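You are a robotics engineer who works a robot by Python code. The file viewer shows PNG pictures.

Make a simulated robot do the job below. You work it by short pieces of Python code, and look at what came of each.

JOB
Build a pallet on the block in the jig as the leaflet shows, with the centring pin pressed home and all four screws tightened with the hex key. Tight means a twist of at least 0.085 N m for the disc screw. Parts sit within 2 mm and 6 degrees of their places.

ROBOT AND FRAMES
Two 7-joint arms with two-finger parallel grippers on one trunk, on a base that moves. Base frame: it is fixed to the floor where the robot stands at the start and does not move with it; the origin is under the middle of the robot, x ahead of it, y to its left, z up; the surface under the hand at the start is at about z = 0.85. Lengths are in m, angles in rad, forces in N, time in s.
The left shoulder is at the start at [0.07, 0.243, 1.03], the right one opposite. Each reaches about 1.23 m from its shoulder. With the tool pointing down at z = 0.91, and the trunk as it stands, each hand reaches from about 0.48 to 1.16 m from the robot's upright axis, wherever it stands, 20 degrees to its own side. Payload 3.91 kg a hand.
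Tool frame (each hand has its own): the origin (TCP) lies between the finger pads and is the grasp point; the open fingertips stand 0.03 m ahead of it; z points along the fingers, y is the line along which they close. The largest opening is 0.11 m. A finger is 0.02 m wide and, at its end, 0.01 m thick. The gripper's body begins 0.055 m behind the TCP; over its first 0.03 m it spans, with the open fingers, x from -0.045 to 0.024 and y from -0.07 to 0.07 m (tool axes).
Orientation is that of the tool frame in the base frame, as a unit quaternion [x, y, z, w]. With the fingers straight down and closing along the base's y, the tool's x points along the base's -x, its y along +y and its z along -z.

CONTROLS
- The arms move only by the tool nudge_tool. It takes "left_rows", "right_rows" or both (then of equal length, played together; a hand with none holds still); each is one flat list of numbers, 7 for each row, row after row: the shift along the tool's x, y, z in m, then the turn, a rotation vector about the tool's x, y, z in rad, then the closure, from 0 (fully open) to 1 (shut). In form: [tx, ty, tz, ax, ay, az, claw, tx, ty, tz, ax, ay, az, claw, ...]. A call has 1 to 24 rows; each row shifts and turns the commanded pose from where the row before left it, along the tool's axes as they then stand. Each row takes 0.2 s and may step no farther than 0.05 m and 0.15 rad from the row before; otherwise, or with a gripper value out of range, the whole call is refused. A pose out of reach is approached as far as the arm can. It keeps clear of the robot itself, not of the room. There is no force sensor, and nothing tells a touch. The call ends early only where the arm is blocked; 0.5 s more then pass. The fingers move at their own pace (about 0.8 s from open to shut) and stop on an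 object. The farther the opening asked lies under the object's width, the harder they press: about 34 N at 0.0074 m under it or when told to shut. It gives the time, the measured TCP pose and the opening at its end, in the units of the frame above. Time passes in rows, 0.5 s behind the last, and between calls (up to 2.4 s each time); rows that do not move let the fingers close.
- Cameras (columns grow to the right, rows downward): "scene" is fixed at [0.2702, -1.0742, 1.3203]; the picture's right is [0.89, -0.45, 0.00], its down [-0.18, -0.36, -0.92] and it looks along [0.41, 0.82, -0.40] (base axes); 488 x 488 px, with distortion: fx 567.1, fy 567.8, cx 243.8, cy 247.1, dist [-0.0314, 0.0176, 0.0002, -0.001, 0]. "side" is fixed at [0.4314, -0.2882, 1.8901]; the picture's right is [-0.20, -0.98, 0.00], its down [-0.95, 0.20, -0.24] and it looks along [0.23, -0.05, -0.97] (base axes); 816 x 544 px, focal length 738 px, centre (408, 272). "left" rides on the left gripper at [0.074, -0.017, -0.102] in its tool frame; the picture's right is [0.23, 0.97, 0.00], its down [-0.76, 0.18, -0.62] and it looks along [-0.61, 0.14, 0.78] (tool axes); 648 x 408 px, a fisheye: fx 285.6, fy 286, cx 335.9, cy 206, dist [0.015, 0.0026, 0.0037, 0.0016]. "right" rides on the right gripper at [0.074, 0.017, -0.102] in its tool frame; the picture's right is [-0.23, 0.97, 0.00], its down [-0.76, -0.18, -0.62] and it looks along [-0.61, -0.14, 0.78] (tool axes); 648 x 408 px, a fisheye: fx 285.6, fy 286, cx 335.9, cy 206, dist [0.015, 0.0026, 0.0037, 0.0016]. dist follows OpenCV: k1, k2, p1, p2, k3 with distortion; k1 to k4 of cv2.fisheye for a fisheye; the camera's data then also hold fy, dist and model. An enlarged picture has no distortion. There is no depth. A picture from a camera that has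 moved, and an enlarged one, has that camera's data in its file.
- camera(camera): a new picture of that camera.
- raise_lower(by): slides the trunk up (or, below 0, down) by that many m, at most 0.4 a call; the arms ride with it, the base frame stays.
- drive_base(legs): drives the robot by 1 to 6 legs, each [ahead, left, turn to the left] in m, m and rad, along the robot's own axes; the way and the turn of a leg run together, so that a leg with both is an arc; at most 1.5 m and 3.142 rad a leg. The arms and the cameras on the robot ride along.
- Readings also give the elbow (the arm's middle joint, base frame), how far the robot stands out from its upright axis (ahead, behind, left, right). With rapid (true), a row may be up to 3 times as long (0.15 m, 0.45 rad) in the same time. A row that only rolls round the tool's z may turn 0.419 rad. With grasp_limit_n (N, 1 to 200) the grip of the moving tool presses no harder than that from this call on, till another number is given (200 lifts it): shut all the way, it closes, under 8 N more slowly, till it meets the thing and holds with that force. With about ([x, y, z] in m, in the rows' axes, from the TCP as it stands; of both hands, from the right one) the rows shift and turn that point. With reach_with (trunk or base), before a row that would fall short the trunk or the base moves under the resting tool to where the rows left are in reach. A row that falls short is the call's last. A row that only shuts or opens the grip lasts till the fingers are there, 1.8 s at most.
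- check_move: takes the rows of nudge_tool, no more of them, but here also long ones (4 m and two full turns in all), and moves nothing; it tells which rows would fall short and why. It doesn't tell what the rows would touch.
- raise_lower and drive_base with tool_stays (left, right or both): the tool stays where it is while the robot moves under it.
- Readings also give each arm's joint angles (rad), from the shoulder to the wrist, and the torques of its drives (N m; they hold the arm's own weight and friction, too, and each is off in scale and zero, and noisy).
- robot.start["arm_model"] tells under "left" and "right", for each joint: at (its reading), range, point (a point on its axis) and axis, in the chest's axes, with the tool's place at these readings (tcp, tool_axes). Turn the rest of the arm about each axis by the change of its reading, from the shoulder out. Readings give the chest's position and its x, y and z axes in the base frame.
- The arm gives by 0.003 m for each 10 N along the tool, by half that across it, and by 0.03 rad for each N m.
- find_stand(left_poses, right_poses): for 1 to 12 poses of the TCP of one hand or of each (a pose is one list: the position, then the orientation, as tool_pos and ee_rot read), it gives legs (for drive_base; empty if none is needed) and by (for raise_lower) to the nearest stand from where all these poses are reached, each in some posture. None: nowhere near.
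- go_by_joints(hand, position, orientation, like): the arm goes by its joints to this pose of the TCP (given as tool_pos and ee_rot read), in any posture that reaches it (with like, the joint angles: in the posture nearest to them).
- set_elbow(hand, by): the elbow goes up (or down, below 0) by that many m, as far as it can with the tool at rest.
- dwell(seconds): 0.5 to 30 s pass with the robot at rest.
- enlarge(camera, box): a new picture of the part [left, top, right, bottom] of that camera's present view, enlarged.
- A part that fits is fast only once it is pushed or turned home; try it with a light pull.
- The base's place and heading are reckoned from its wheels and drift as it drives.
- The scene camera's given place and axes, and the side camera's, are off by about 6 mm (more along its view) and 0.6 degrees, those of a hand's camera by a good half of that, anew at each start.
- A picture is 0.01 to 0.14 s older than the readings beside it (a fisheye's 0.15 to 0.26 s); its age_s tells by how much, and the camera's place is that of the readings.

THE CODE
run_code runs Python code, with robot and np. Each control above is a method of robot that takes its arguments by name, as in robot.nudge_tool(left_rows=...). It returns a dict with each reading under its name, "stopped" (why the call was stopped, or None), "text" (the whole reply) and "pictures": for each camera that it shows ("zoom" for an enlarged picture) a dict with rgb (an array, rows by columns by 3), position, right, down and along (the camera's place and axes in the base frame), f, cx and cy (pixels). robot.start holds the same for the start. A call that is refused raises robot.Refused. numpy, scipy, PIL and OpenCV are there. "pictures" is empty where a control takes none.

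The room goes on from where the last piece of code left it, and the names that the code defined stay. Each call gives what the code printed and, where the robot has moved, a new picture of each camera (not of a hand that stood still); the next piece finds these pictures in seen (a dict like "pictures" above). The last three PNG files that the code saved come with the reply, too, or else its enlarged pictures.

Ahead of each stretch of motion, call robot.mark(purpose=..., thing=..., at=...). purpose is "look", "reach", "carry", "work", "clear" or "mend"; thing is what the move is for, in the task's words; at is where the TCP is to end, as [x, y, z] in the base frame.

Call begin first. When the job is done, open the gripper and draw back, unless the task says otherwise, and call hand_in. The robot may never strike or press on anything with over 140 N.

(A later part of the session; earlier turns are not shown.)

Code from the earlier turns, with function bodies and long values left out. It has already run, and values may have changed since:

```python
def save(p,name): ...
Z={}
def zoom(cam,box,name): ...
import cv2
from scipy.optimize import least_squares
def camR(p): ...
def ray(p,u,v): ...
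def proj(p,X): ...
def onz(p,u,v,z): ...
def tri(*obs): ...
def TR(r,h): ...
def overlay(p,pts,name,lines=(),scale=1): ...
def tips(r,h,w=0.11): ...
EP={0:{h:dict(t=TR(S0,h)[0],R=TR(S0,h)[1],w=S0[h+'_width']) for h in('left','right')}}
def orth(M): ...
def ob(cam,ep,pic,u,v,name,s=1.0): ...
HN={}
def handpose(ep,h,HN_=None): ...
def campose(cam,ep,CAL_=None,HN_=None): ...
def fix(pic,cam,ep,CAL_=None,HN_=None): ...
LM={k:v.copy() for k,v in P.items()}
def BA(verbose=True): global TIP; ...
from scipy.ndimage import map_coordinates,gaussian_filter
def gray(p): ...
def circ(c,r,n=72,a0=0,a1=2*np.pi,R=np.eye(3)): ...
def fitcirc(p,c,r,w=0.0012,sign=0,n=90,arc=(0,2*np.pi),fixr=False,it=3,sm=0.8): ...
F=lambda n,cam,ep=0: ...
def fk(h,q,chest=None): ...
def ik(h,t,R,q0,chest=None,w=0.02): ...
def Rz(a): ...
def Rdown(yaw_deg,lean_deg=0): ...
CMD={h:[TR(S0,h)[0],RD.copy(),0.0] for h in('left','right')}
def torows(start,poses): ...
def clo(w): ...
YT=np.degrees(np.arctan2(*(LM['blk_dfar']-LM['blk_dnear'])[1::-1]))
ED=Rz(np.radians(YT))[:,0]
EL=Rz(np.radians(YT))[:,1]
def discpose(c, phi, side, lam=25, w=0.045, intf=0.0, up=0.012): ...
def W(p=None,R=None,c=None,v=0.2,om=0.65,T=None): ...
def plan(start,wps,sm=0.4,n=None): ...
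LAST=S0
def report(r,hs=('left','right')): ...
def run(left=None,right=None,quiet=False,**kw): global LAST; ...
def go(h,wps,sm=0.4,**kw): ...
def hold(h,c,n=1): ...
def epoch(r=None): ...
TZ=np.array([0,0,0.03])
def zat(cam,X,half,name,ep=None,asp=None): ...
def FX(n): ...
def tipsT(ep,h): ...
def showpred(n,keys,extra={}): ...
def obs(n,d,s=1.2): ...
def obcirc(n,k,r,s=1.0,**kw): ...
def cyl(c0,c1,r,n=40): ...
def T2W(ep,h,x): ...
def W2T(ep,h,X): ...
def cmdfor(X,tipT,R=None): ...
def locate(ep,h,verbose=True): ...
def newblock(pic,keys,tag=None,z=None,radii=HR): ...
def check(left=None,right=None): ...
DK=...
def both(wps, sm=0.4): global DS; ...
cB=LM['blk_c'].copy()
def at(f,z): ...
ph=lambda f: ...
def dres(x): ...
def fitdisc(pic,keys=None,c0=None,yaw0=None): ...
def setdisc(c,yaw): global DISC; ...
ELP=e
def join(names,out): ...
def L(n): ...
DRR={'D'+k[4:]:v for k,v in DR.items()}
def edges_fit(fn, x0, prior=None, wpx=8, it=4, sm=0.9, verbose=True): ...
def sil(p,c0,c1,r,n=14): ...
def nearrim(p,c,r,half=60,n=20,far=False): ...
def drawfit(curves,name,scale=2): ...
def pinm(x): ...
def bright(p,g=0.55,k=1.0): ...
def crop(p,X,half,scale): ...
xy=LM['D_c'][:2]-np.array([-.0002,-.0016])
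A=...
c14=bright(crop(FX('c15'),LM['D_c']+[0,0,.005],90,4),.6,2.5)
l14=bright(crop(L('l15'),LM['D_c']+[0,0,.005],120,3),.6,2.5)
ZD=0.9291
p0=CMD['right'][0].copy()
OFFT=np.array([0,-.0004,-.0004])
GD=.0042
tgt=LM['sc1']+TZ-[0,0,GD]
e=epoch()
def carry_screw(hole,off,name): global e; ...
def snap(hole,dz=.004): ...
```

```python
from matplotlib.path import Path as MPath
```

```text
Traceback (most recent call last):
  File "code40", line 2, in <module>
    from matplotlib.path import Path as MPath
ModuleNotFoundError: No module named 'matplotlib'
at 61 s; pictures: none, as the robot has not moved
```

```python
def fingerhulls(p,ep,h,z0=-.06):
    t,R=handpose(ep,h); w=EP[ep][h]['w']/2; out=[]
    for sy in(1,-1):
        B=np.array([[x,sy*y,z] for x in(-.0115,.0115) for y,z in((w-.0005,.031),(w+.0125,.031),(w-.0005,z0),(w+.017,z0),(w+.017,.002))])
        X=t+B@R.T; c=(X-p['position'])@camR(p)[2]; X=X[c>.01]
        if len(X)>2: out.append(cv2.convexHull(proj(p,X).astype(np.float32)))
    return out
def pinhull(p):
    X=np.r_[circ(LM['D_c'],.0155,24),circ(LM['D_c']+[0,0,.029],.0155,24)]; return cv2.convexHull(proj(p,X).astype(np.float32))
def vis(p,C,hulls,m=8):
    q=proj(p,C); Ht,Wd=p['rgb'].shape[:2]
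    ok=(q[:,0]>m)&(q[:,0]<Wd-m)&(q[:,1]>m)&(q[:,1]<Ht-m)
    for i,a in enumerate(q):
        if ok[i] and any(cv2.pointPolygonTest(h,(float(a[0]),float(a[1])),True)>-3 for h in hulls): ok[i]=False
    runs=[]; cur=[]
    for i in range(len(C)):
        if ok[i]: cur.append(C[i])
        else:
            if len(cur)>3: runs.append(np.array(cur))
            cur=[]
    if len(cur)>3: runs.append(np.array(cur))
    return runs
def disc_curves(p,ep,skip=()):
    hl=fingerhulls(p,ep,'right'); out=[]
    if p.get('cam')=='right':
        t,R=handpose(ep,'right'); B=np.array([[x,y,z] for x in(-.02,.0245) for y in(-.07,.07) for z in(-.052,-.07)]); hl.append(cv2.convexHull(proj(p,t+B@R.T).astype(np.float32)))
    h2=hl+[pinhull(p)]
    for k,r in DRR.items():
        if k!='D_c' and k not in skip: out+=vis(p,circ(LM[k],r,36),h2)
    out+=vis(p,circ(LM['D_c'],.0655,150),h2)
    return out
def register(ep,names=('rw','rz','cz','lz'),skip=(),verbose=True):
    out={}
    for cam in('right','left','scene'):
        ns=[n for n in names if Z[n]['cam']==cam]
        if not ns: continue
        ep_=Z[ns[0]]['ep']; base=HN.get((ep_,cam),np.zeros(6)).copy()
        cur={n:disc_curves(FX(n),ep,skip) for n in ns}
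        def mk(n,x):
            if cam=='scene':
                p=FX(n); p['cx']+=x[0]*p['f']; p['cy']+=x[1]*p['f']; return p
            return fix(Z[n],cam,ep_,None,{(ep_,cam):base+x})
        fn=lambda x:[(p,C) for n in ns for p in[mk(n,x)] for C in cur[n]]
        x=edges_fit(fn,np.zeros(2 if cam=='scene' else 6),prior=[.0005]*2 if cam=='scene' else [.0004]*3+[.0012]*3,wpx=5 if cam=='scene' else 10,it=5,verbose=False)
        if verbose: print(cam,(x*1000).round(2))
        for n in ns: out[n]=mk(n,x); out[n]['curves']=cur[n]
        if cam=='right': HN[(ep_,cam)]=base+x
    return out
def fitscrew(hole,x0=(-.0005,0,.0262,0),skip=()):
    V=register(e,skip=skip); ht,hR=handpose(e,'right')
    def m(x):
        top=ht+hR@x[:3]; a=hR@np.array([x[3],0,1]); tip=top+a*SL; C=[]
        p=V['rz']; C+=[(p,c) for c in [circ(top+a*.0005,.005,16,np.radians(YT-50),np.radians(YT+20)),circ(top+a*.006,.005,16,np.radians(YT+165),np.radians(YT+235)),circ(tip-a*.0007,.003,12,np.radians(YT+130),np.radians(YT+225))]]
        for n in('cz','lz'):
            p=V[n]; C+=sil(p,tip-a*.001,tip-a*.005,.0029,8)+[nearrim(p,tip,.0023,45,8)]
        return C
    x=edges_fit(m,x0,prior=[.002,.0003,.001,.02],wpx=8)
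    C=m(x); tipW=ht+hR@x[:3]+hR@np.array([x[3],0,1])*SL
    pics=[bright(crop(V[n],LM[hole]+[0,0,.004],hh,600/(2*hh)),.7,1.5) for n,hh in(('rz',200),('cz',60),('lz',100))]
    cs=[]
    for q,n in zip(pics,('rz','cz','lz')): cs+=[(q,c) for p,c in C if p is V[n]]+[(q,c) for c in V[n]['curves']]
    drawfit(cs,'o',1); print('tip - hole mm',((tipW-LM[hole])*1000).round(2),'off',((ht-CMD['right'][0])*1000).round(2))
    return tipW,x
SL=.020
tipW,xs=fitscrew('D_s2')
```

```text
right [ -1.4    0.9    0.07 -15.31  -0.76   0.65]
left [ -2.37  -0.47   0.03  -4.39 -14.24   5.  ]
scene [-0.25  0.17]
fit [ 0.0004 -0.0002  0.0257 -0.112 ] med px 0.55
tip - hole mm [ 3.16 -0.27  4.68] off [ 0.41 -0.91  1.37]
at 61 s; pictures: o.png
```

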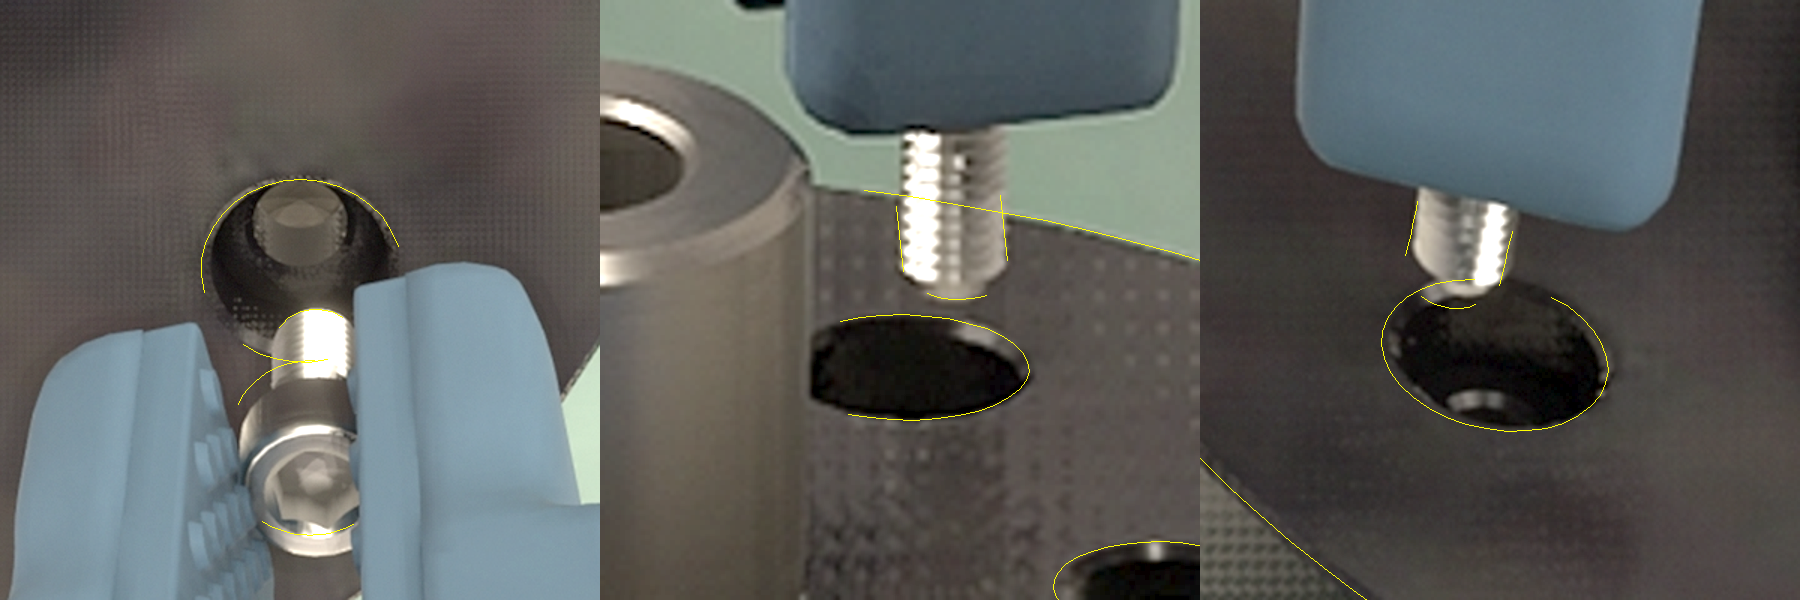

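```python
HN.pop((e,'right'),None)
_ef=edges_fit
def edges_fit(fn,x0,prior=None,wpx=8,it=4,sm=0.9,verbose=True):
    x=np.array(x0,float); gc={}
    for i in range(it):
        T=[]
        for p,C in fn(x):
            key=id(p['rgb'])
            if key not in gc: gc[key]=gaussian_filter(np.sqrt(np.asarray(p['rgb'],float)+4),(sm,sm,0))
            g=gc[key]; q=proj(p,C); t=np.gradient(q,axis=0); nrm=np.c_[-t[:,1],t[:,0]]; nrm/=np.linalg.norm(nrm,axis=1)[:,None]
            w=max(wpx*0.65**i,2.5); s=np.linspace(-w,w,33); uv=q[:,None,:]+nrm[:,None,:]*s[None,:,None]-0.5
            I=np.stack([map_coordinates(g[...,c],[uv[...,1],uv[...,0]],order=1,mode='nearest') for c in range(3)],-1)
            d=np.linalg.norm(np.gradient(I,axis=1),axis=2)*np.exp(-0.5*(s/(1.5*w))**2); j=d[:,1:-1].argmax(1)+1; k=np.arange(len(q))
            den=d[k,j-1]-2*d[k,j]+d[k,j+1]; off=(0.5*(d[k,j-1]-d[k,j+1])/np.where(np.abs(den)>1e-9,den,-1)).clip(-1,1)
            T.append((q+nrm*(s[j]+off*(s[1]-s[0]))[:,None],nrm))
        fs=max(1.0,w/3)
        def res(y):
            r=np.concatenate([((proj(p,C)-Q)*N).sum(1) for (p,C),(Q,N) in zip(fn(y),T)])
            r=np.sign(r)*fs*np.sqrt(np.log1p((r/fs)**2))*0.35
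            return r if prior is None else np.r_[r,(y-np.array(x0))/np.array(prior)]
        s_=least_squares(res,x,x_scale=0.001); x=s_.x
    if verbose: print('fit',x,'med px',(np.median(np.abs(s_.fun))/.35).round(2))
    return x
def register(ep,names=('rw','rz','cz','lz'),skip=(),verbose=True):
    out={}
    for cam in('right','left','scene'):
        ns=[n for n in names if Z[n]['cam']==cam]
        if not ns: continue
        ep_=Z[ns[0]]['ep']; base=HN.get((ep_,cam),np.zeros(6)).copy() if cam=='left' else np.zeros(6)
        cur={n:disc_curves(FX(n),ep,skip) for n in ns}
        def mk(n,x):
            if cam=='scene':
                p=FX(n); p['cx']+=x[0]*p['f']; p['cy']+=x[1]*p['f']; return p
            return fix(Z[n],cam,ep_,None,{(ep_,cam):base+x})
        fn=lambda x:[(p,C) for n in ns for p in[mk(n,x)] for C in cur[n]]
        x=edges_fit(fn,np.zeros(2 if cam=='scene' else 6),prior=[.0005]*2 if cam=='scene' else [.0008]*3+[.002]*3,wpx=4 if cam=='scene' else 12,it=6,verbose=False)
        if verbose: print(cam,(x*1000).round(2))
        for n in ns: out[n]=mk(n,x); out[n]['curves']=cur[n]
        if cam!='scene': HN[(ep_,cam)]=base+x
    return out
def fitscrew(hole,x0=(-.0015,0,.026,0),skip=()):
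    V=register(e,skip=skip); ht,hR=handpose(e,'right')
    def m(x):
        top=ht+hR@x[:3]; a=hR@np.array([x[3],0,1]); tip=top+a*SL; C=[]
        p=V['rz']; C+=[(p,c) for c in [circ(top+a*.0005,.005,16,np.radians(YT-70),np.radians(YT+10)),circ(top+a*.0057,.005,16,np.radians(YT+165),np.radians(YT+235)),circ(tip-a*.0007,.003,12,np.radians(YT+130),np.radians(YT+225))]]
        for n in('cz','lz'):
            p=V[n]; C+=sil(p,tip-a*.001,tip-a*(.008 if n=='cz' else .005),.0029,12)+[nearrim(p,tip,.0023,45,8)]
        return C
    x=edges_fit(m,x0,prior=[.002,.0003,.001,.02],wpx=8)
    C=m(x); tipW=ht+hR@x[:3]+hR@np.array([x[3],0,1])*SL
    pics=[bright(crop(V[n],LM[hole]+[0,0,.004],hh,600/(2*hh)),.7,1.5) for n,hh in(('rz',200),('cz',60),('lz',100))]
    cs=[]
    for q,n in zip(pics,('rz','cz','lz')): cs+=[(q,c) for p,c in C if p is V[n]]+[(q,c) for c in V[n]['curves']]
    drawfit(cs,'o',1); print('tip - hole mm',((tipW-LM[hole])*1000).round(2),'off',((ht-CMD['right'][0])*1000).round(2))
    return tipW,x
HN[(ELP,'left')]=HN[(ELP,'left')]+np.array([0,0,.0009,0,0,0])
tipW,xs=fitscrew('D_s2')
```

```text
right [-1.37  0.11  0.46 -1.76  0.55  0.62]
left [-0.05 -0.02  0.01  0.23 -1.64 -0.27]
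scene [-0.22  0.17]
fit [-0.0015 -0.0001  0.0261 -0.0237] med px 0.58
tip - hole mm [ 3.23 -0.4   4.7 ] off [ 0.44 -1.7   1.76]
at 61 s; pictures: o.png
```

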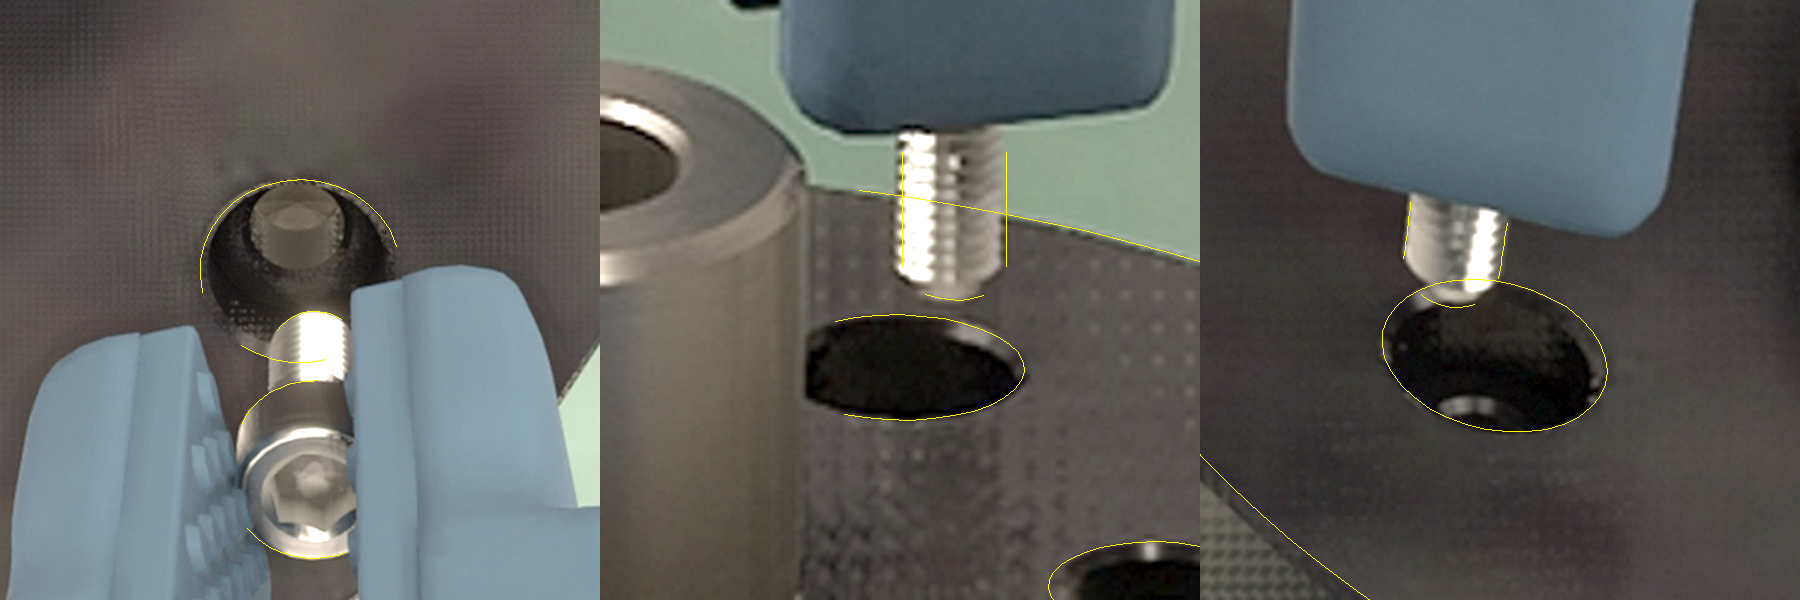

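```python
def insert_screw(hole,tipW,depth=.0148):
    d=LM[hole]-tipW; b=CMD['right'][0]+d
    r=go('right',[W(b+[0,0,.0005],v=.02),W(b-[0,0,.005],v=.02),W(b-[0,0,depth],v=.015)]); return b
SB=insert_screw('D_s2',tipW+[-.0002,0,0])
e=epoch(); snap('D_s2')
def headfit(hole,x0,skip=None):
    V=register(e,skip=skip or (hole,)); ht,hR=handpose(e,'right')
    p=V['rz']; fn=lambda x:[(p,circ(ht+hR@np.array([x[0],x[1],x0[2]+.0005]),.005,16,np.radians(YT-70),np.radians(YT+10)))]
    print('hand',ht,'off',((ht-CMD['right'][0])*1000).round(2),'head top if not slipped',((ht+hR@np.array(x0[:3])-LM[hole])*1000).round(2))
    top=ht+hR@np.array(x0[:3])
    drawfit([(q,c) for q in[bright(crop(V['rz'],LM[hole]+[0,0,.004],200,1.5),.7,1.5)] for c in[circ(top-[0,0,.0005],.005),circ(LM[hole],.007)]],'o',1)
    return V
V=headfit('D_s2',xs)
```

```text
right t=62.6 [ 0.6795 -0.3178  0.9604] err mm [-0.9 -1.9  1.8] rot mrad [ 0.   0.  -0.7] w 0.0084 
   q [-0.578, 2.346, 0.55, 2.016, -1.051, 1.164, -2.166] tq [42.62, 28.14, 17.92, -4.99, 0.69, 0.92, -0.36] elb [0.3075, -0.6152, 1.3356]
right [ 0.87  0.74  0.4  -1.04 -0.74 -1.46]
left [-0.38 -1.86 -0.23  1.31 -2.39 -0.76]
scene [-0.2   0.09]
hand [ 0.6804 -0.3171  0.9608] off [ 0.01 -1.18  2.19] head top if not slipped [-0.57  0.57  5.64]
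at 63 s; pictures: scene, right, side, cz.png, lz.png, o.png
```

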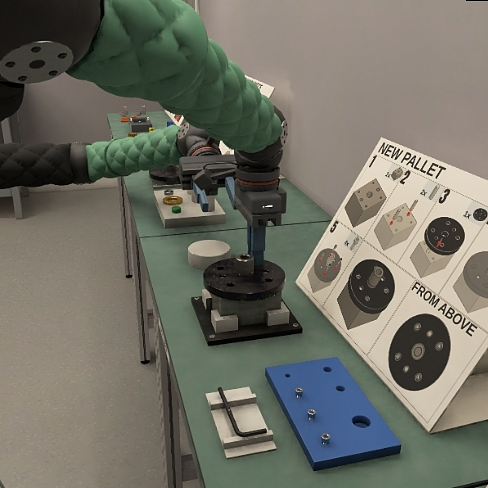

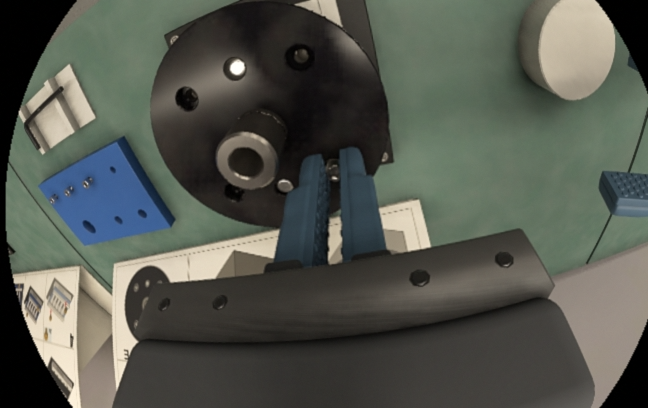

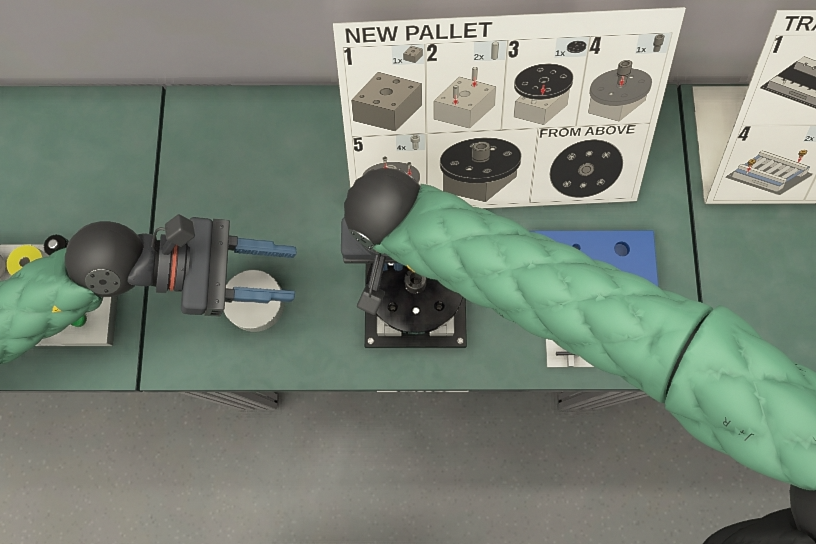

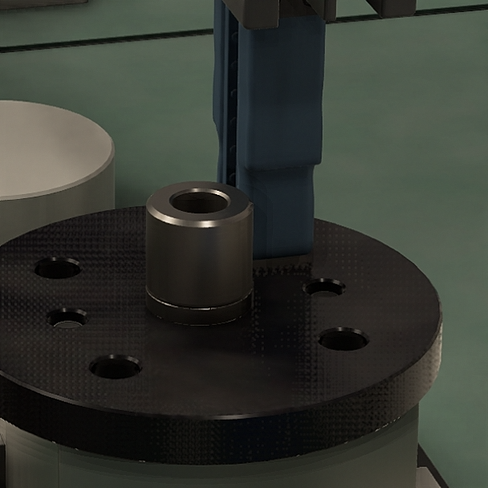

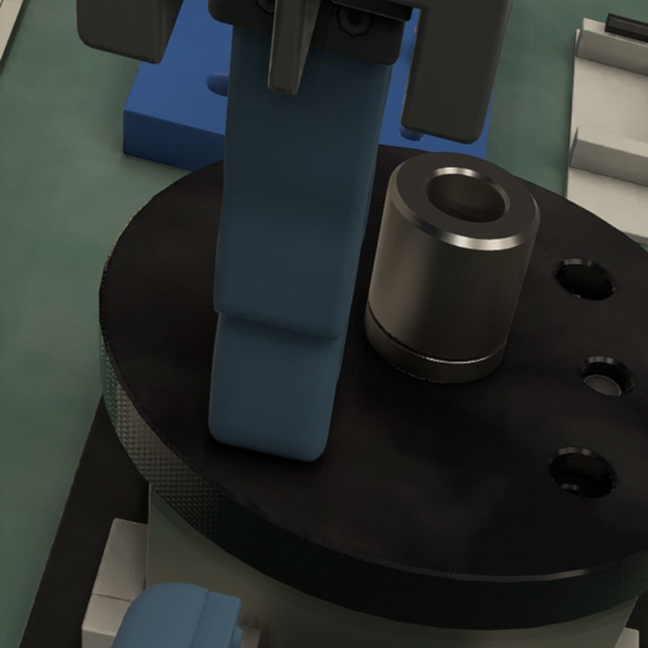

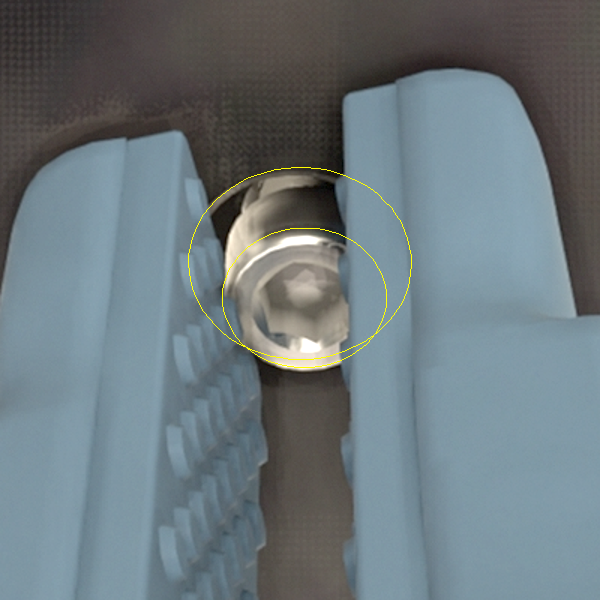

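```python
def spin(ang,pivT,dz=0,step=.3,c=None,start=None,shift=(0,0,0)):
    p,R,c0=start or CMD['right']; piv=p+R@np.array(pivT); n=int(np.ceil(abs(ang)/step))+1
    w=np.ones(n); 
    if n>2: w[0]=w[-1]=.5
    f=np.cumsum(w)/w.sum(); out=[]
    for a in f:
        Q=Rz(-ang*a)@R; out.append((piv+np.array(shift)*min(1,a*4)+[0,0,dz*a]-Q@np.array(pivT),Q,c0 if c is None else c))
    return out
A=spin(np.radians(240),[xs[0],0,0],dz=-.0012,shift=(.0003,-.0003,-.0004))
robot.mark(purpose='work',thing='first screw, start its thread',at=A[-1][0].tolist())
if check(right=A[::2]):
    r=run(right=A,rapid=True); e=epoch(); snap('D_s2'); V=headfit('D_s2',xs); print(r['text'])
```

```text
check: every row is in reach
right t=66.0 [ 0.6833 -0.32    0.9593] err mm [ 0.7 -2.1  2.3] rot mrad [-9.1 -5.8  0.2] w 0.0084 
   q [-0.581, 2.346, 0.55, 2.011, -1.063, 1.168, 2.019] tq [39.49, 30.71, 18.76, -2.93, 3.11, 0.17, -0.33] elb [0.3117, -0.6164, 1.3317]
right [ 0.46 -1.18  0.43  0.46 -0.25  2.49]
left [ 0.07 -1.05 -0.1   1.19 -2.   -0.54]
scene [-0.17  0.04]
hand [ 0.6838 -0.3212  0.9597] off [ 1.18 -3.28  2.73] head top if not slipped [ 1.17 -1.87  4.56]
t: 66.0
left_tool_pos: [0.6806, -0.1665, 1.0011]
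left_ee_rot: [-0.517, 0.636, -0.36, -0.446]
left_width: 0.0461
left_joint angles: [1.354, 0.49, -1.21, 1.866, -1.066, 0.785, -0.639]
left_joint torques: [48.01, 3.52, 23.09, -4.97, 0.39, -1.29, -0.62]
left_elbow: [0.5566, 0.4669, 0.93]
right_tool_pos: [0.6833, -0.32, 0.9593]
right_ee_rot: [0.81, -0.586, 0.005, 0.002]
right_width: 0.0084
right_joint angles: [-0.581, 2.346, 0.55, 2.011, -1.063, 1.168, 2.019]
right_joint torques: [39.49, 30.71, 18.76, -2.93, 3.11, 0.17, -0.33]
right_elbow: [0.3117, -0.6164, 1.3317]
right joints allow a turn about the tool's z of: [1.047, -5.061]
trunk travel left (down, up): [-0.469, 0.471]
robot x, y, heading: [-0.0001, 0.0006, -0.0]
stands out: [0.786, 0.27, 0.551, 0.719]
chest position: [0.0091, -0.0028, 1.0233]
chest axes: [[1.0, -0.0001, -0.0093], [0.0001, 1.0, 0.0027], [0.0093, -0.0027, 1.0]]
at 66 s; pictures: scene, right, side, cz.png, lz.png, o.png
```

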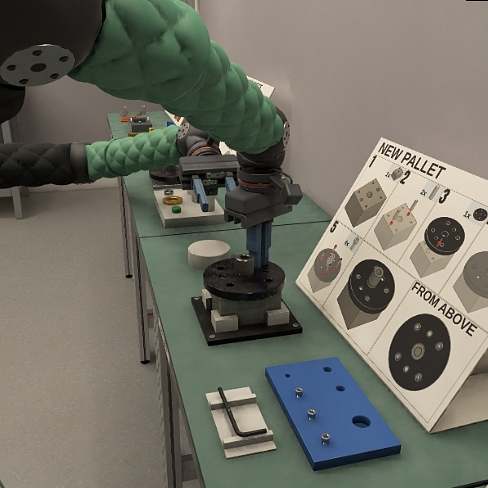

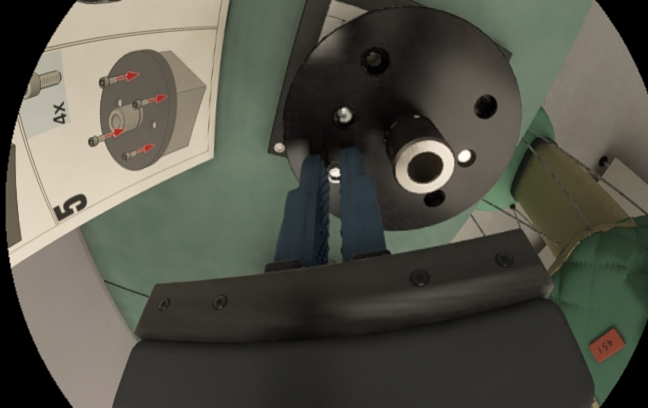

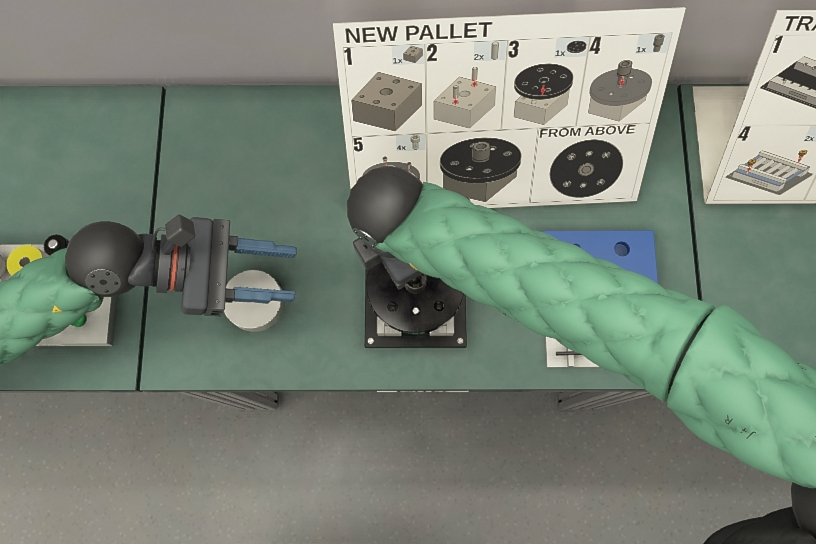

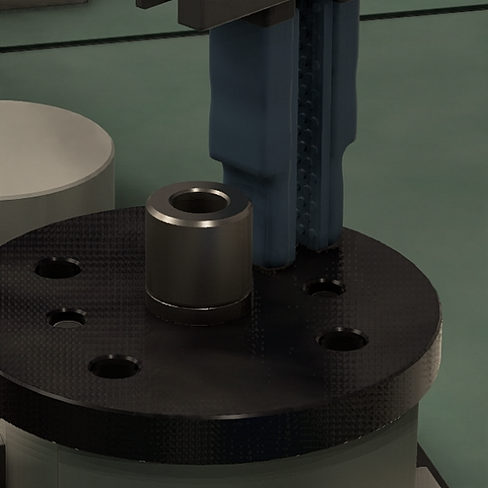

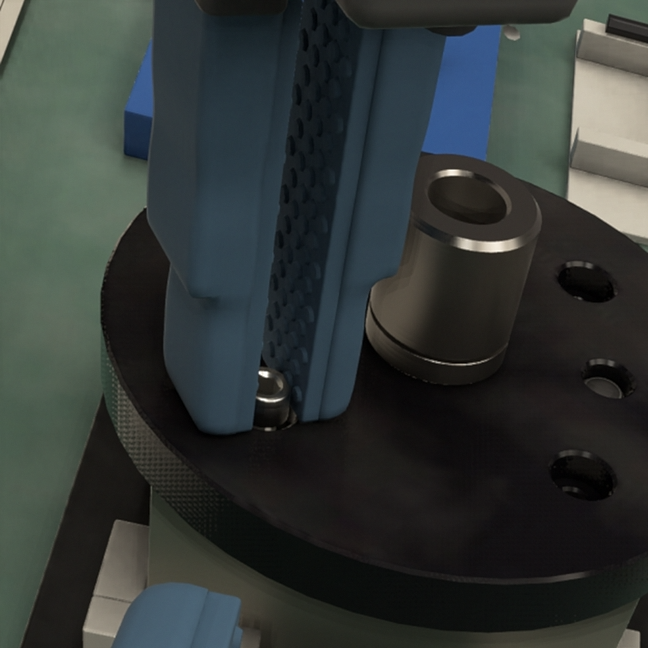

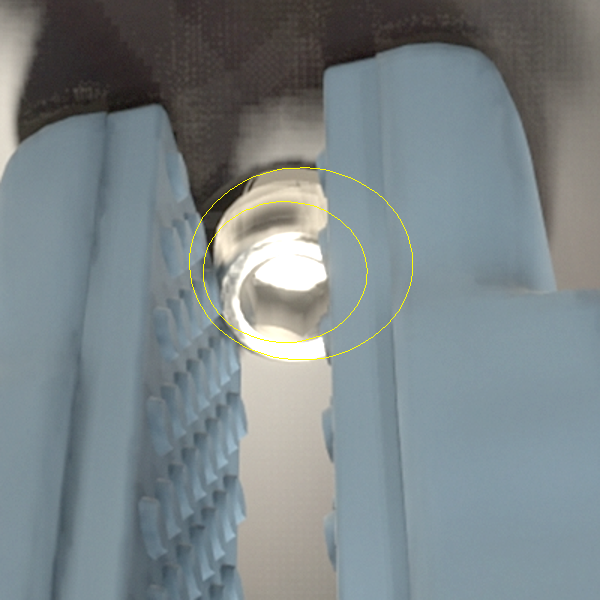

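```python
Zold={n:Z[n] for n in('rz','lz')}; Vold=V
robot.mark(purpose='clear',thing='first screw',at=(CMD['right'][0]+[0,0,.01]).tolist())
r=go('right',[W(c=clo(.021),T=.3),W(CMD['right'][0]+[0,0,.01],v=.04)],sm=.2); e=epoch(); snap('D_s2')
V=register(e,skip=('D_s2',)); print((handpose(e,'right')[0]-CMD['right'][0])*1000)
H=LM['D_s2']
pics=[bright(crop(V[n],H+[0,0,.003],hh,600/(2*hh)),.7,1.3) for n,hh in(('rz',110),('cz',45),('lz',65))]
drawfit([(q,c) for q in pics for c in[circ(H+[0,0,.0045],.005),circ(H,.007)]],'o',1)
```

```text
right t=67.7 [ 0.6821 -0.3201  0.9674] err mm [-0.5 -2.2  0.4] rot mrad [ 1.2  1.6 -2.6] w 0.0205 
   q [-0.571, 2.344, 0.553, 2.007, -1.045, 1.176, 2.016] tq [44.06, 27.16, 19.36, -7.93, 0.13, 0.66, -0.52] elb [0.3088, -0.6141, 1.3386]
right [ 0.    1.59 -0.68  1.51 -0.38  0.59]
left [-0.04  0.23 -0.26  0.79 -0.48 -0.28]
scene [-0.33  0.06]
[-0.4822 -0.6062 -0.2783]
at 68 s; pictures: scene, right, side, cz.png, lz.png, o.png
```

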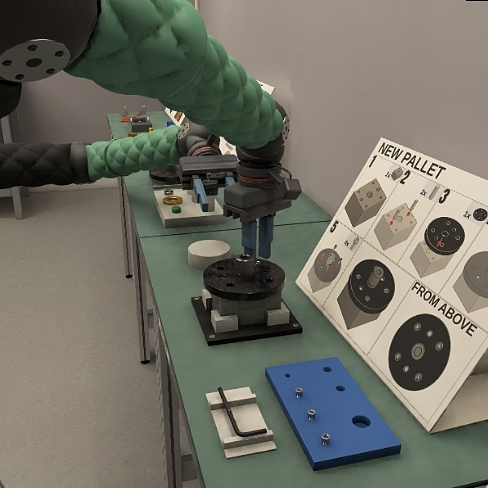

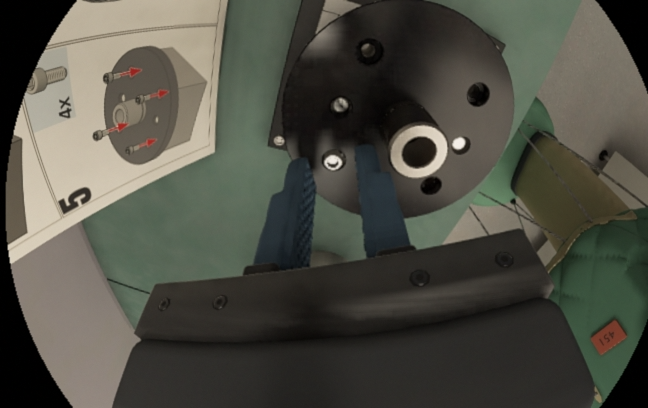

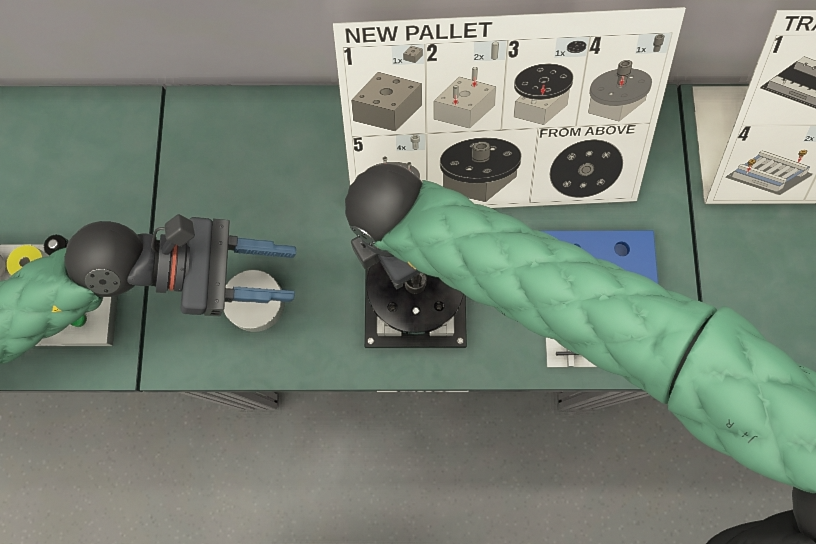

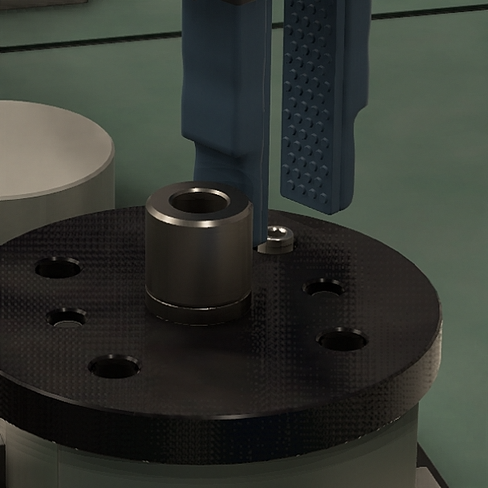

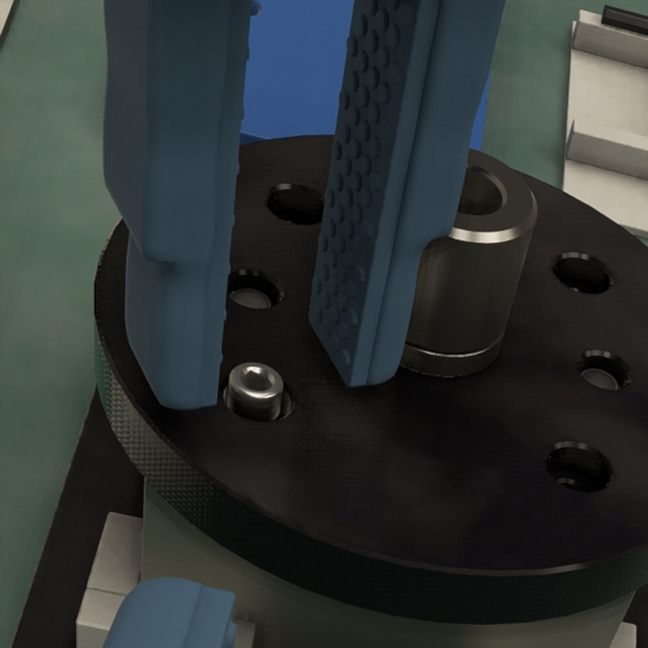

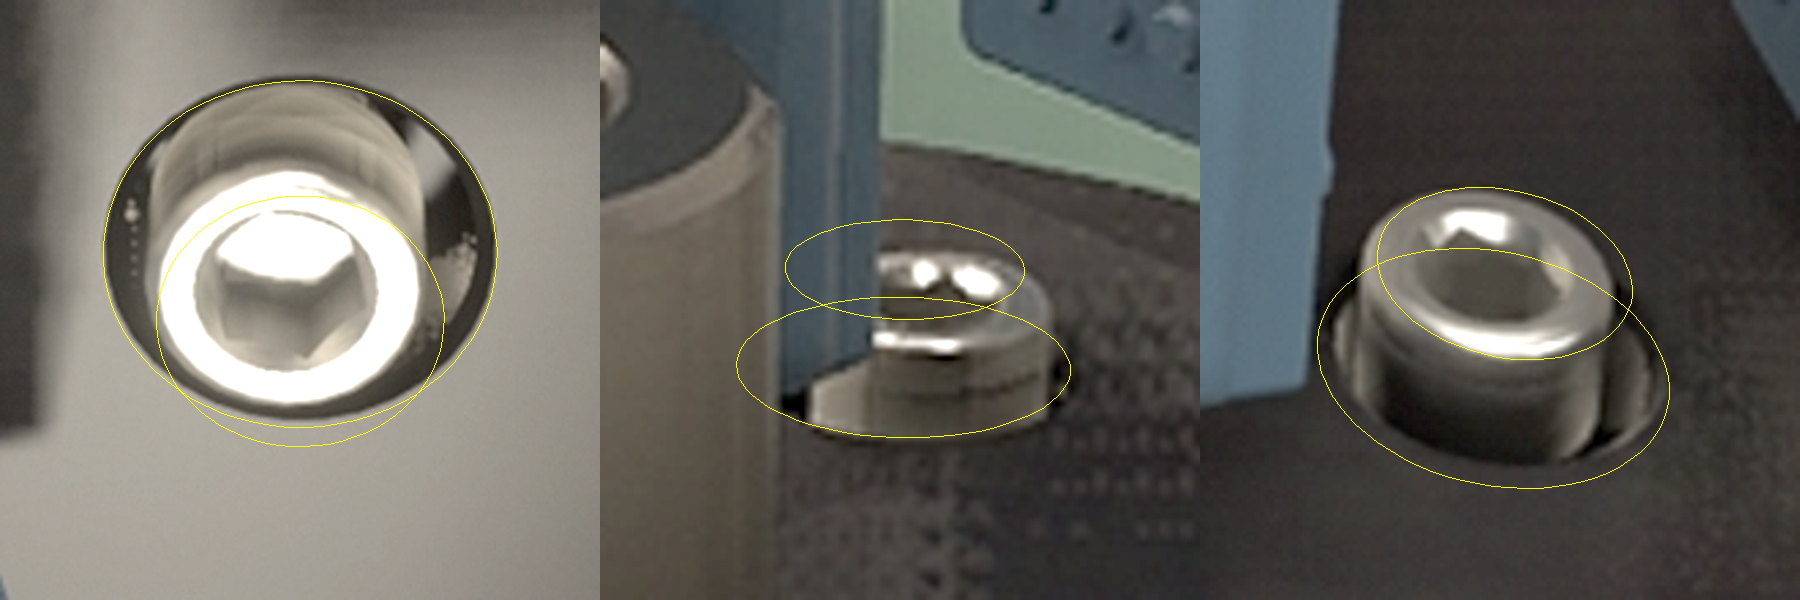

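```python
def plan_yaw(start,wps,yaw0,yaws,sm=.4,om=1.4):
    # like plan(), but the tool stays upright and its yaw (deg, unwrapped) is given for each waypoint
    ts=[0];X=[np.r_[start[0],yaw0,start[2]]]
    for w,y in zip(wps,yaws):
        x=np.r_[X[-1][:3] if w['p'] is None else w['p'],X[-1][3] if y is None else y,X[-1][4] if w['c'] is None else w['c']]
        ts.append(ts[-1]+max(np.linalg.norm(x[:3]-X[-1][:3])/w['v'],np.radians(abs(x[3]-X[-1][3]))/om,w['T'] or 0,.02)); X.append(x)
    X=np.array(X); tot=ts[-1]+sm; N=int(np.ceil(tot/.2-1e-6)); out=[]
    for i in range(1,N+1):
        tt=np.clip(tot*i/N-np.linspace(0,sm,21),0,ts[-1]); x=np.array([np.interp(tt,ts,X[:,k]).mean() for k in range(5)])
        out.append((x[:3],Rdown(x[3]),x[4]))
    return out
def to_screw(k,name,yaw0,lift=.045):
    global e
    p0=CMD['right'][0].copy(); tgt=LM[k]+TZ-[0,0,GD]+.0012*ED; c=tgt-OFFT
    robot.mark(purpose='reach',thing=name,at=tgt.tolist())
    u=(c-p0)*[1,1,0]; D=np.linalg.norm(u); u/=D; dy=YT-yaw0
    A=plan_yaw(CMD['right'],[W(np.r_[p0[:2],1.0],c=clo(.022),v=.1),W(np.r_[(p0+.1*u)[:2],1.003]),W(c+[0,0,.05]-.025*u),W(c+[0,0,.02],v=.15),W(c,v=.04)],yaw0,[yaw0,yaw0+dy*.35,YT,YT,YT])
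    if check(right=A):
        r=run(right=A,rapid=abs(dy)>30); e=epoch()
to_screw('sc2','second screw',YT-240)
def brt(n,g=.7,k=1.3): save(bright(Z[n],g,k),n+'.png')
zat('side',LM['D_c'],46,'s20'); zat('right',LM['sc2'],54,'r20'); zat('left',LM['D_s2']*.6+LM['D_c']*.4,54,'lz',ep=ELP); brt('s20')
showpred('r20',['sc2'],tipsT(e,'right'))
```

```text
check: every row is in reach
right t=72.4 [ 0.6083 -0.5737  0.8991] err mm [-0.9 -0.6 -0. ] rot mrad [0.2 2.  1.3] w 0.0218 
   q [-0.614, 1.686, 0.696, 1.997, -1.457, 1.595, -2.436] tq [28.2, 47.65, 24.16, -2.45, -0.03, 0.51, -0.35] elb [0.1447, -0.7761, 1.0748]
r20 sc2 326.4 331.2
r20 T:right:1:1 426.3 193.9
r20 T:right:1:-1 465.3 374.5
r20 T:right:-1:1 172.0 248.1
r20 T:right:-1:-1 229.1 421.1
at 72 s; pictures: scene, right, side, r20.png, lz.png, s20.png
```

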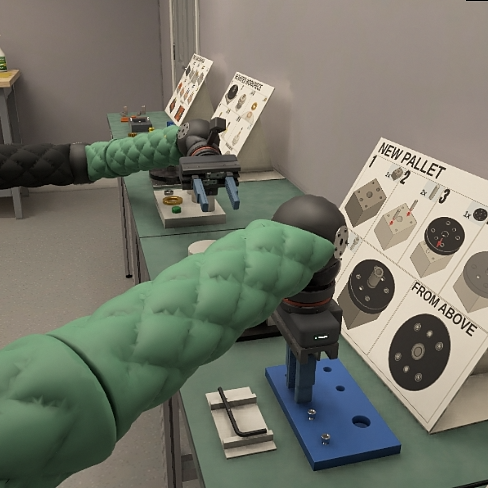

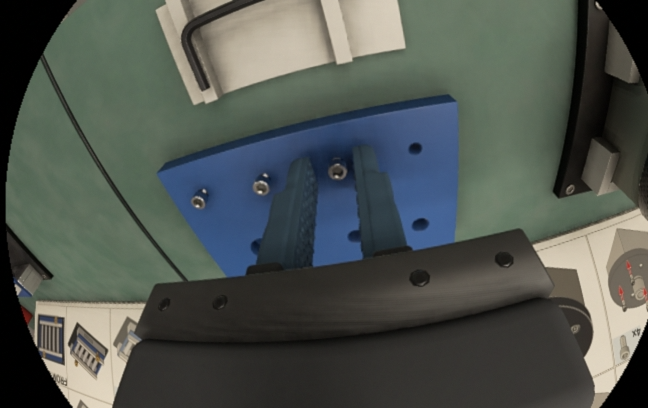

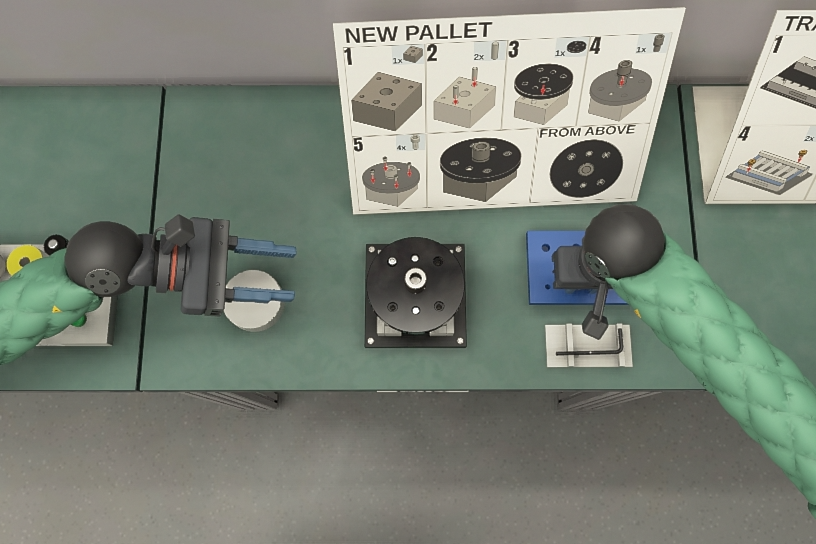

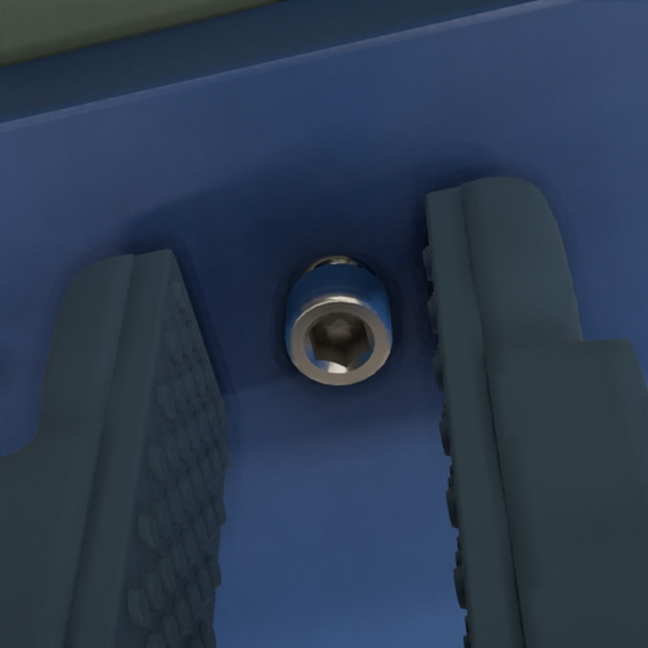

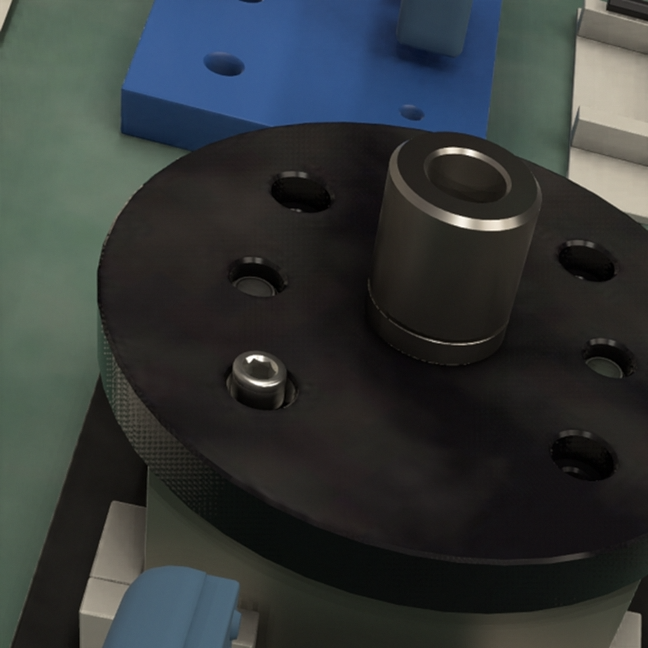

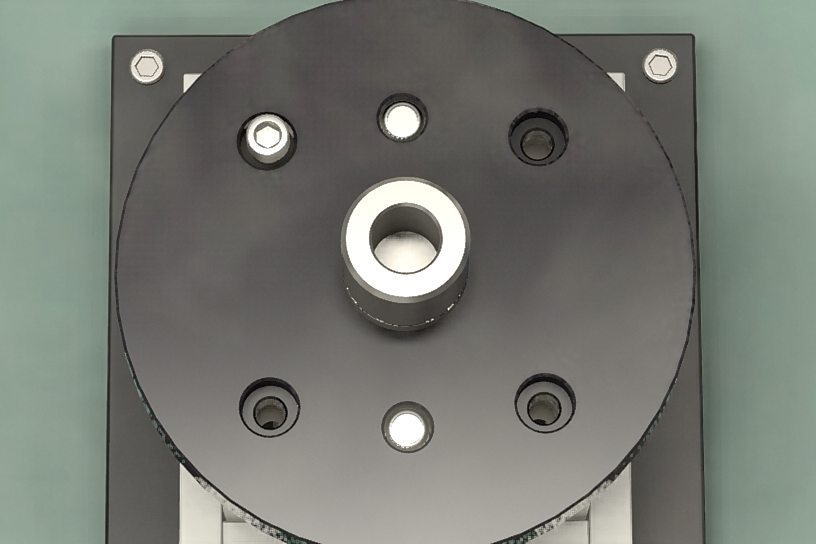

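```python
def coarse(p,curves,rng=30):
    g=gaussian_filter(np.sqrt(gray(p)+4),1.2); gy,gx=np.gradient(g)
    q=np.concatenate([proj(p,C) for C in curves]); t=np.concatenate([np.gradient(proj(p,C),axis=0) for C in curves]); n=np.c_[-t[:,1],t[:,0]]; n/=np.linalg.norm(n,axis=1)[:,None]
    s=np.arange(-rng,rng+1,1.); DU,DV=np.meshgrid(s,s); U=q[:,0][None,:]+DU.ravel()[:,None]-.5; Vv=q[:,1][None,:]+DV.ravel()[:,None]-.5
    sc=np.abs(map_coordinates(gx,[Vv,U],order=1)*n[:,0]+map_coordinates(gy,[Vv,U],order=1)*n[:,1]); sc=np.minimum(sc,.35).mean(1).reshape(DU.shape)
    sc=gaussian_filter(sc,1.5); j=sc.argmax(); return np.array([DU.ravel()[j],DV.ravel()[j]])
def register(ep,names=('rw','rz','cz','lz'),skip=(),verbose=True):
    out={}
    for cam in('right','left','scene'):
        ns=[n for n in names if Z[n]['cam']==cam]
        if not ns: continue
        ep_=Z[ns[0]]['ep']; HN.pop((ep_,cam),None); base=np.zeros(6)
        def mk(n,x):
            if cam=='scene':
                p=FX(n); p['cx']+=x[0]*p['f']; p['cy']+=x[1]*p['f']; return p
            return fix(Z[n],cam,ep_,None,{(ep_,cam):base+x})
        if cam!='scene':
            n=ns[0]; p=FX(n); cs=disc_curves(p,ep,skip); sh=coarse(p,cs,14 if cam=='right' else 30); X=np.concatenate(cs)[::5]; q=proj(p,X)+sh
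            base=least_squares(lambda x:np.r_[((proj(mk(n,x),X)-q)/8).ravel(),x[:3]/.001,x[3:]/.003],np.zeros(6),x_scale=.001).x; HN[(ep_,cam)]=base
        cur={n:disc_curves(FX(n),ep,skip) for n in ns}
        fn=lambda x:[(p,C) for n in ns for p in[mk(n,x)] for C in cur[n]]
        x=edges_fit(fn,np.zeros(2 if cam=='scene' else 6),prior=[.0005]*2 if cam=='scene' else [.0008]*3+[.002]*3,wpx=4 if cam=='scene' else 7,it=5,verbose=False)
        if verbose: print(cam,(((base+x) if cam!='scene' else x)*1000).round(2))
        for n in ns: out[n]=mk(n,x); out[n]['curves']=cur[n]
        if cam!='scene': HN[(ep_,cam)]=base+x
    return out
def snap(hole,dz=.004):
    zat('right',LM[hole],54,'rz'); zat('right',LM['D_c'],125,'rw'); zat('scene',LM[hole]*.6+LM['D_c']*.4+[0,0,.006],41,'cz'); zat('left',LM[hole]*.5+LM['D_c']*.5+[0,0,dz],60,'lz')
setdisc(*fitdisc(FX('s20'),['disc_d1','disc_d2','disc_s1','disc_s2','disc_s3','disc_s4']))
zat('left',LM['D_s2']*.5+LM['D_c']*.5,60,'lz')
V=register(e,('lz',),skip=()); s20=FX('s20'); H=LM['D_s2']
def headm(x,ps): 
    c=H+x[:3]; C=[]
    for p in ps:
        if p['cam']=='side': C+=[(p,circ(c,.0045,30))]
        else: C+=[nearrim(p,c-[0,0,.0003],.0048,80,20,far=True)]+sil(p,c-[0,0,.0008],c-[0,0,.003],.005,6)
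    return C
x=edges_fit(lambda x:headm(x,[s20,V['lz']]),[.0005,-.0003,.004],prior=[.002]*3,wpx=6)
pics=[bright(crop(p,H+[0,0,.003],hh,600/(2*hh)),.7,1.1) for p,hh in((s20,45),(V['lz'],60))]
drawfit(headm(x,pics)+[(q,circ(H,.007)) for q in pics],'o',1)
overlay(bright(V['lz']),[],'o2.png',V['lz']['curves'])
```

```text
disc [ 0.6461 -0.3428  0.9291] -11.01 res [0.03 0.07 0.13 0.09 0.09 0.03]
left [ 0.8  -0.15 -0.1  -0.43 -0.98  1.38]
fit [ 0.0008 -0.0003  0.0031] med px 0.65
at 72 s; pictures: lz.png, o.png, o2.png
```

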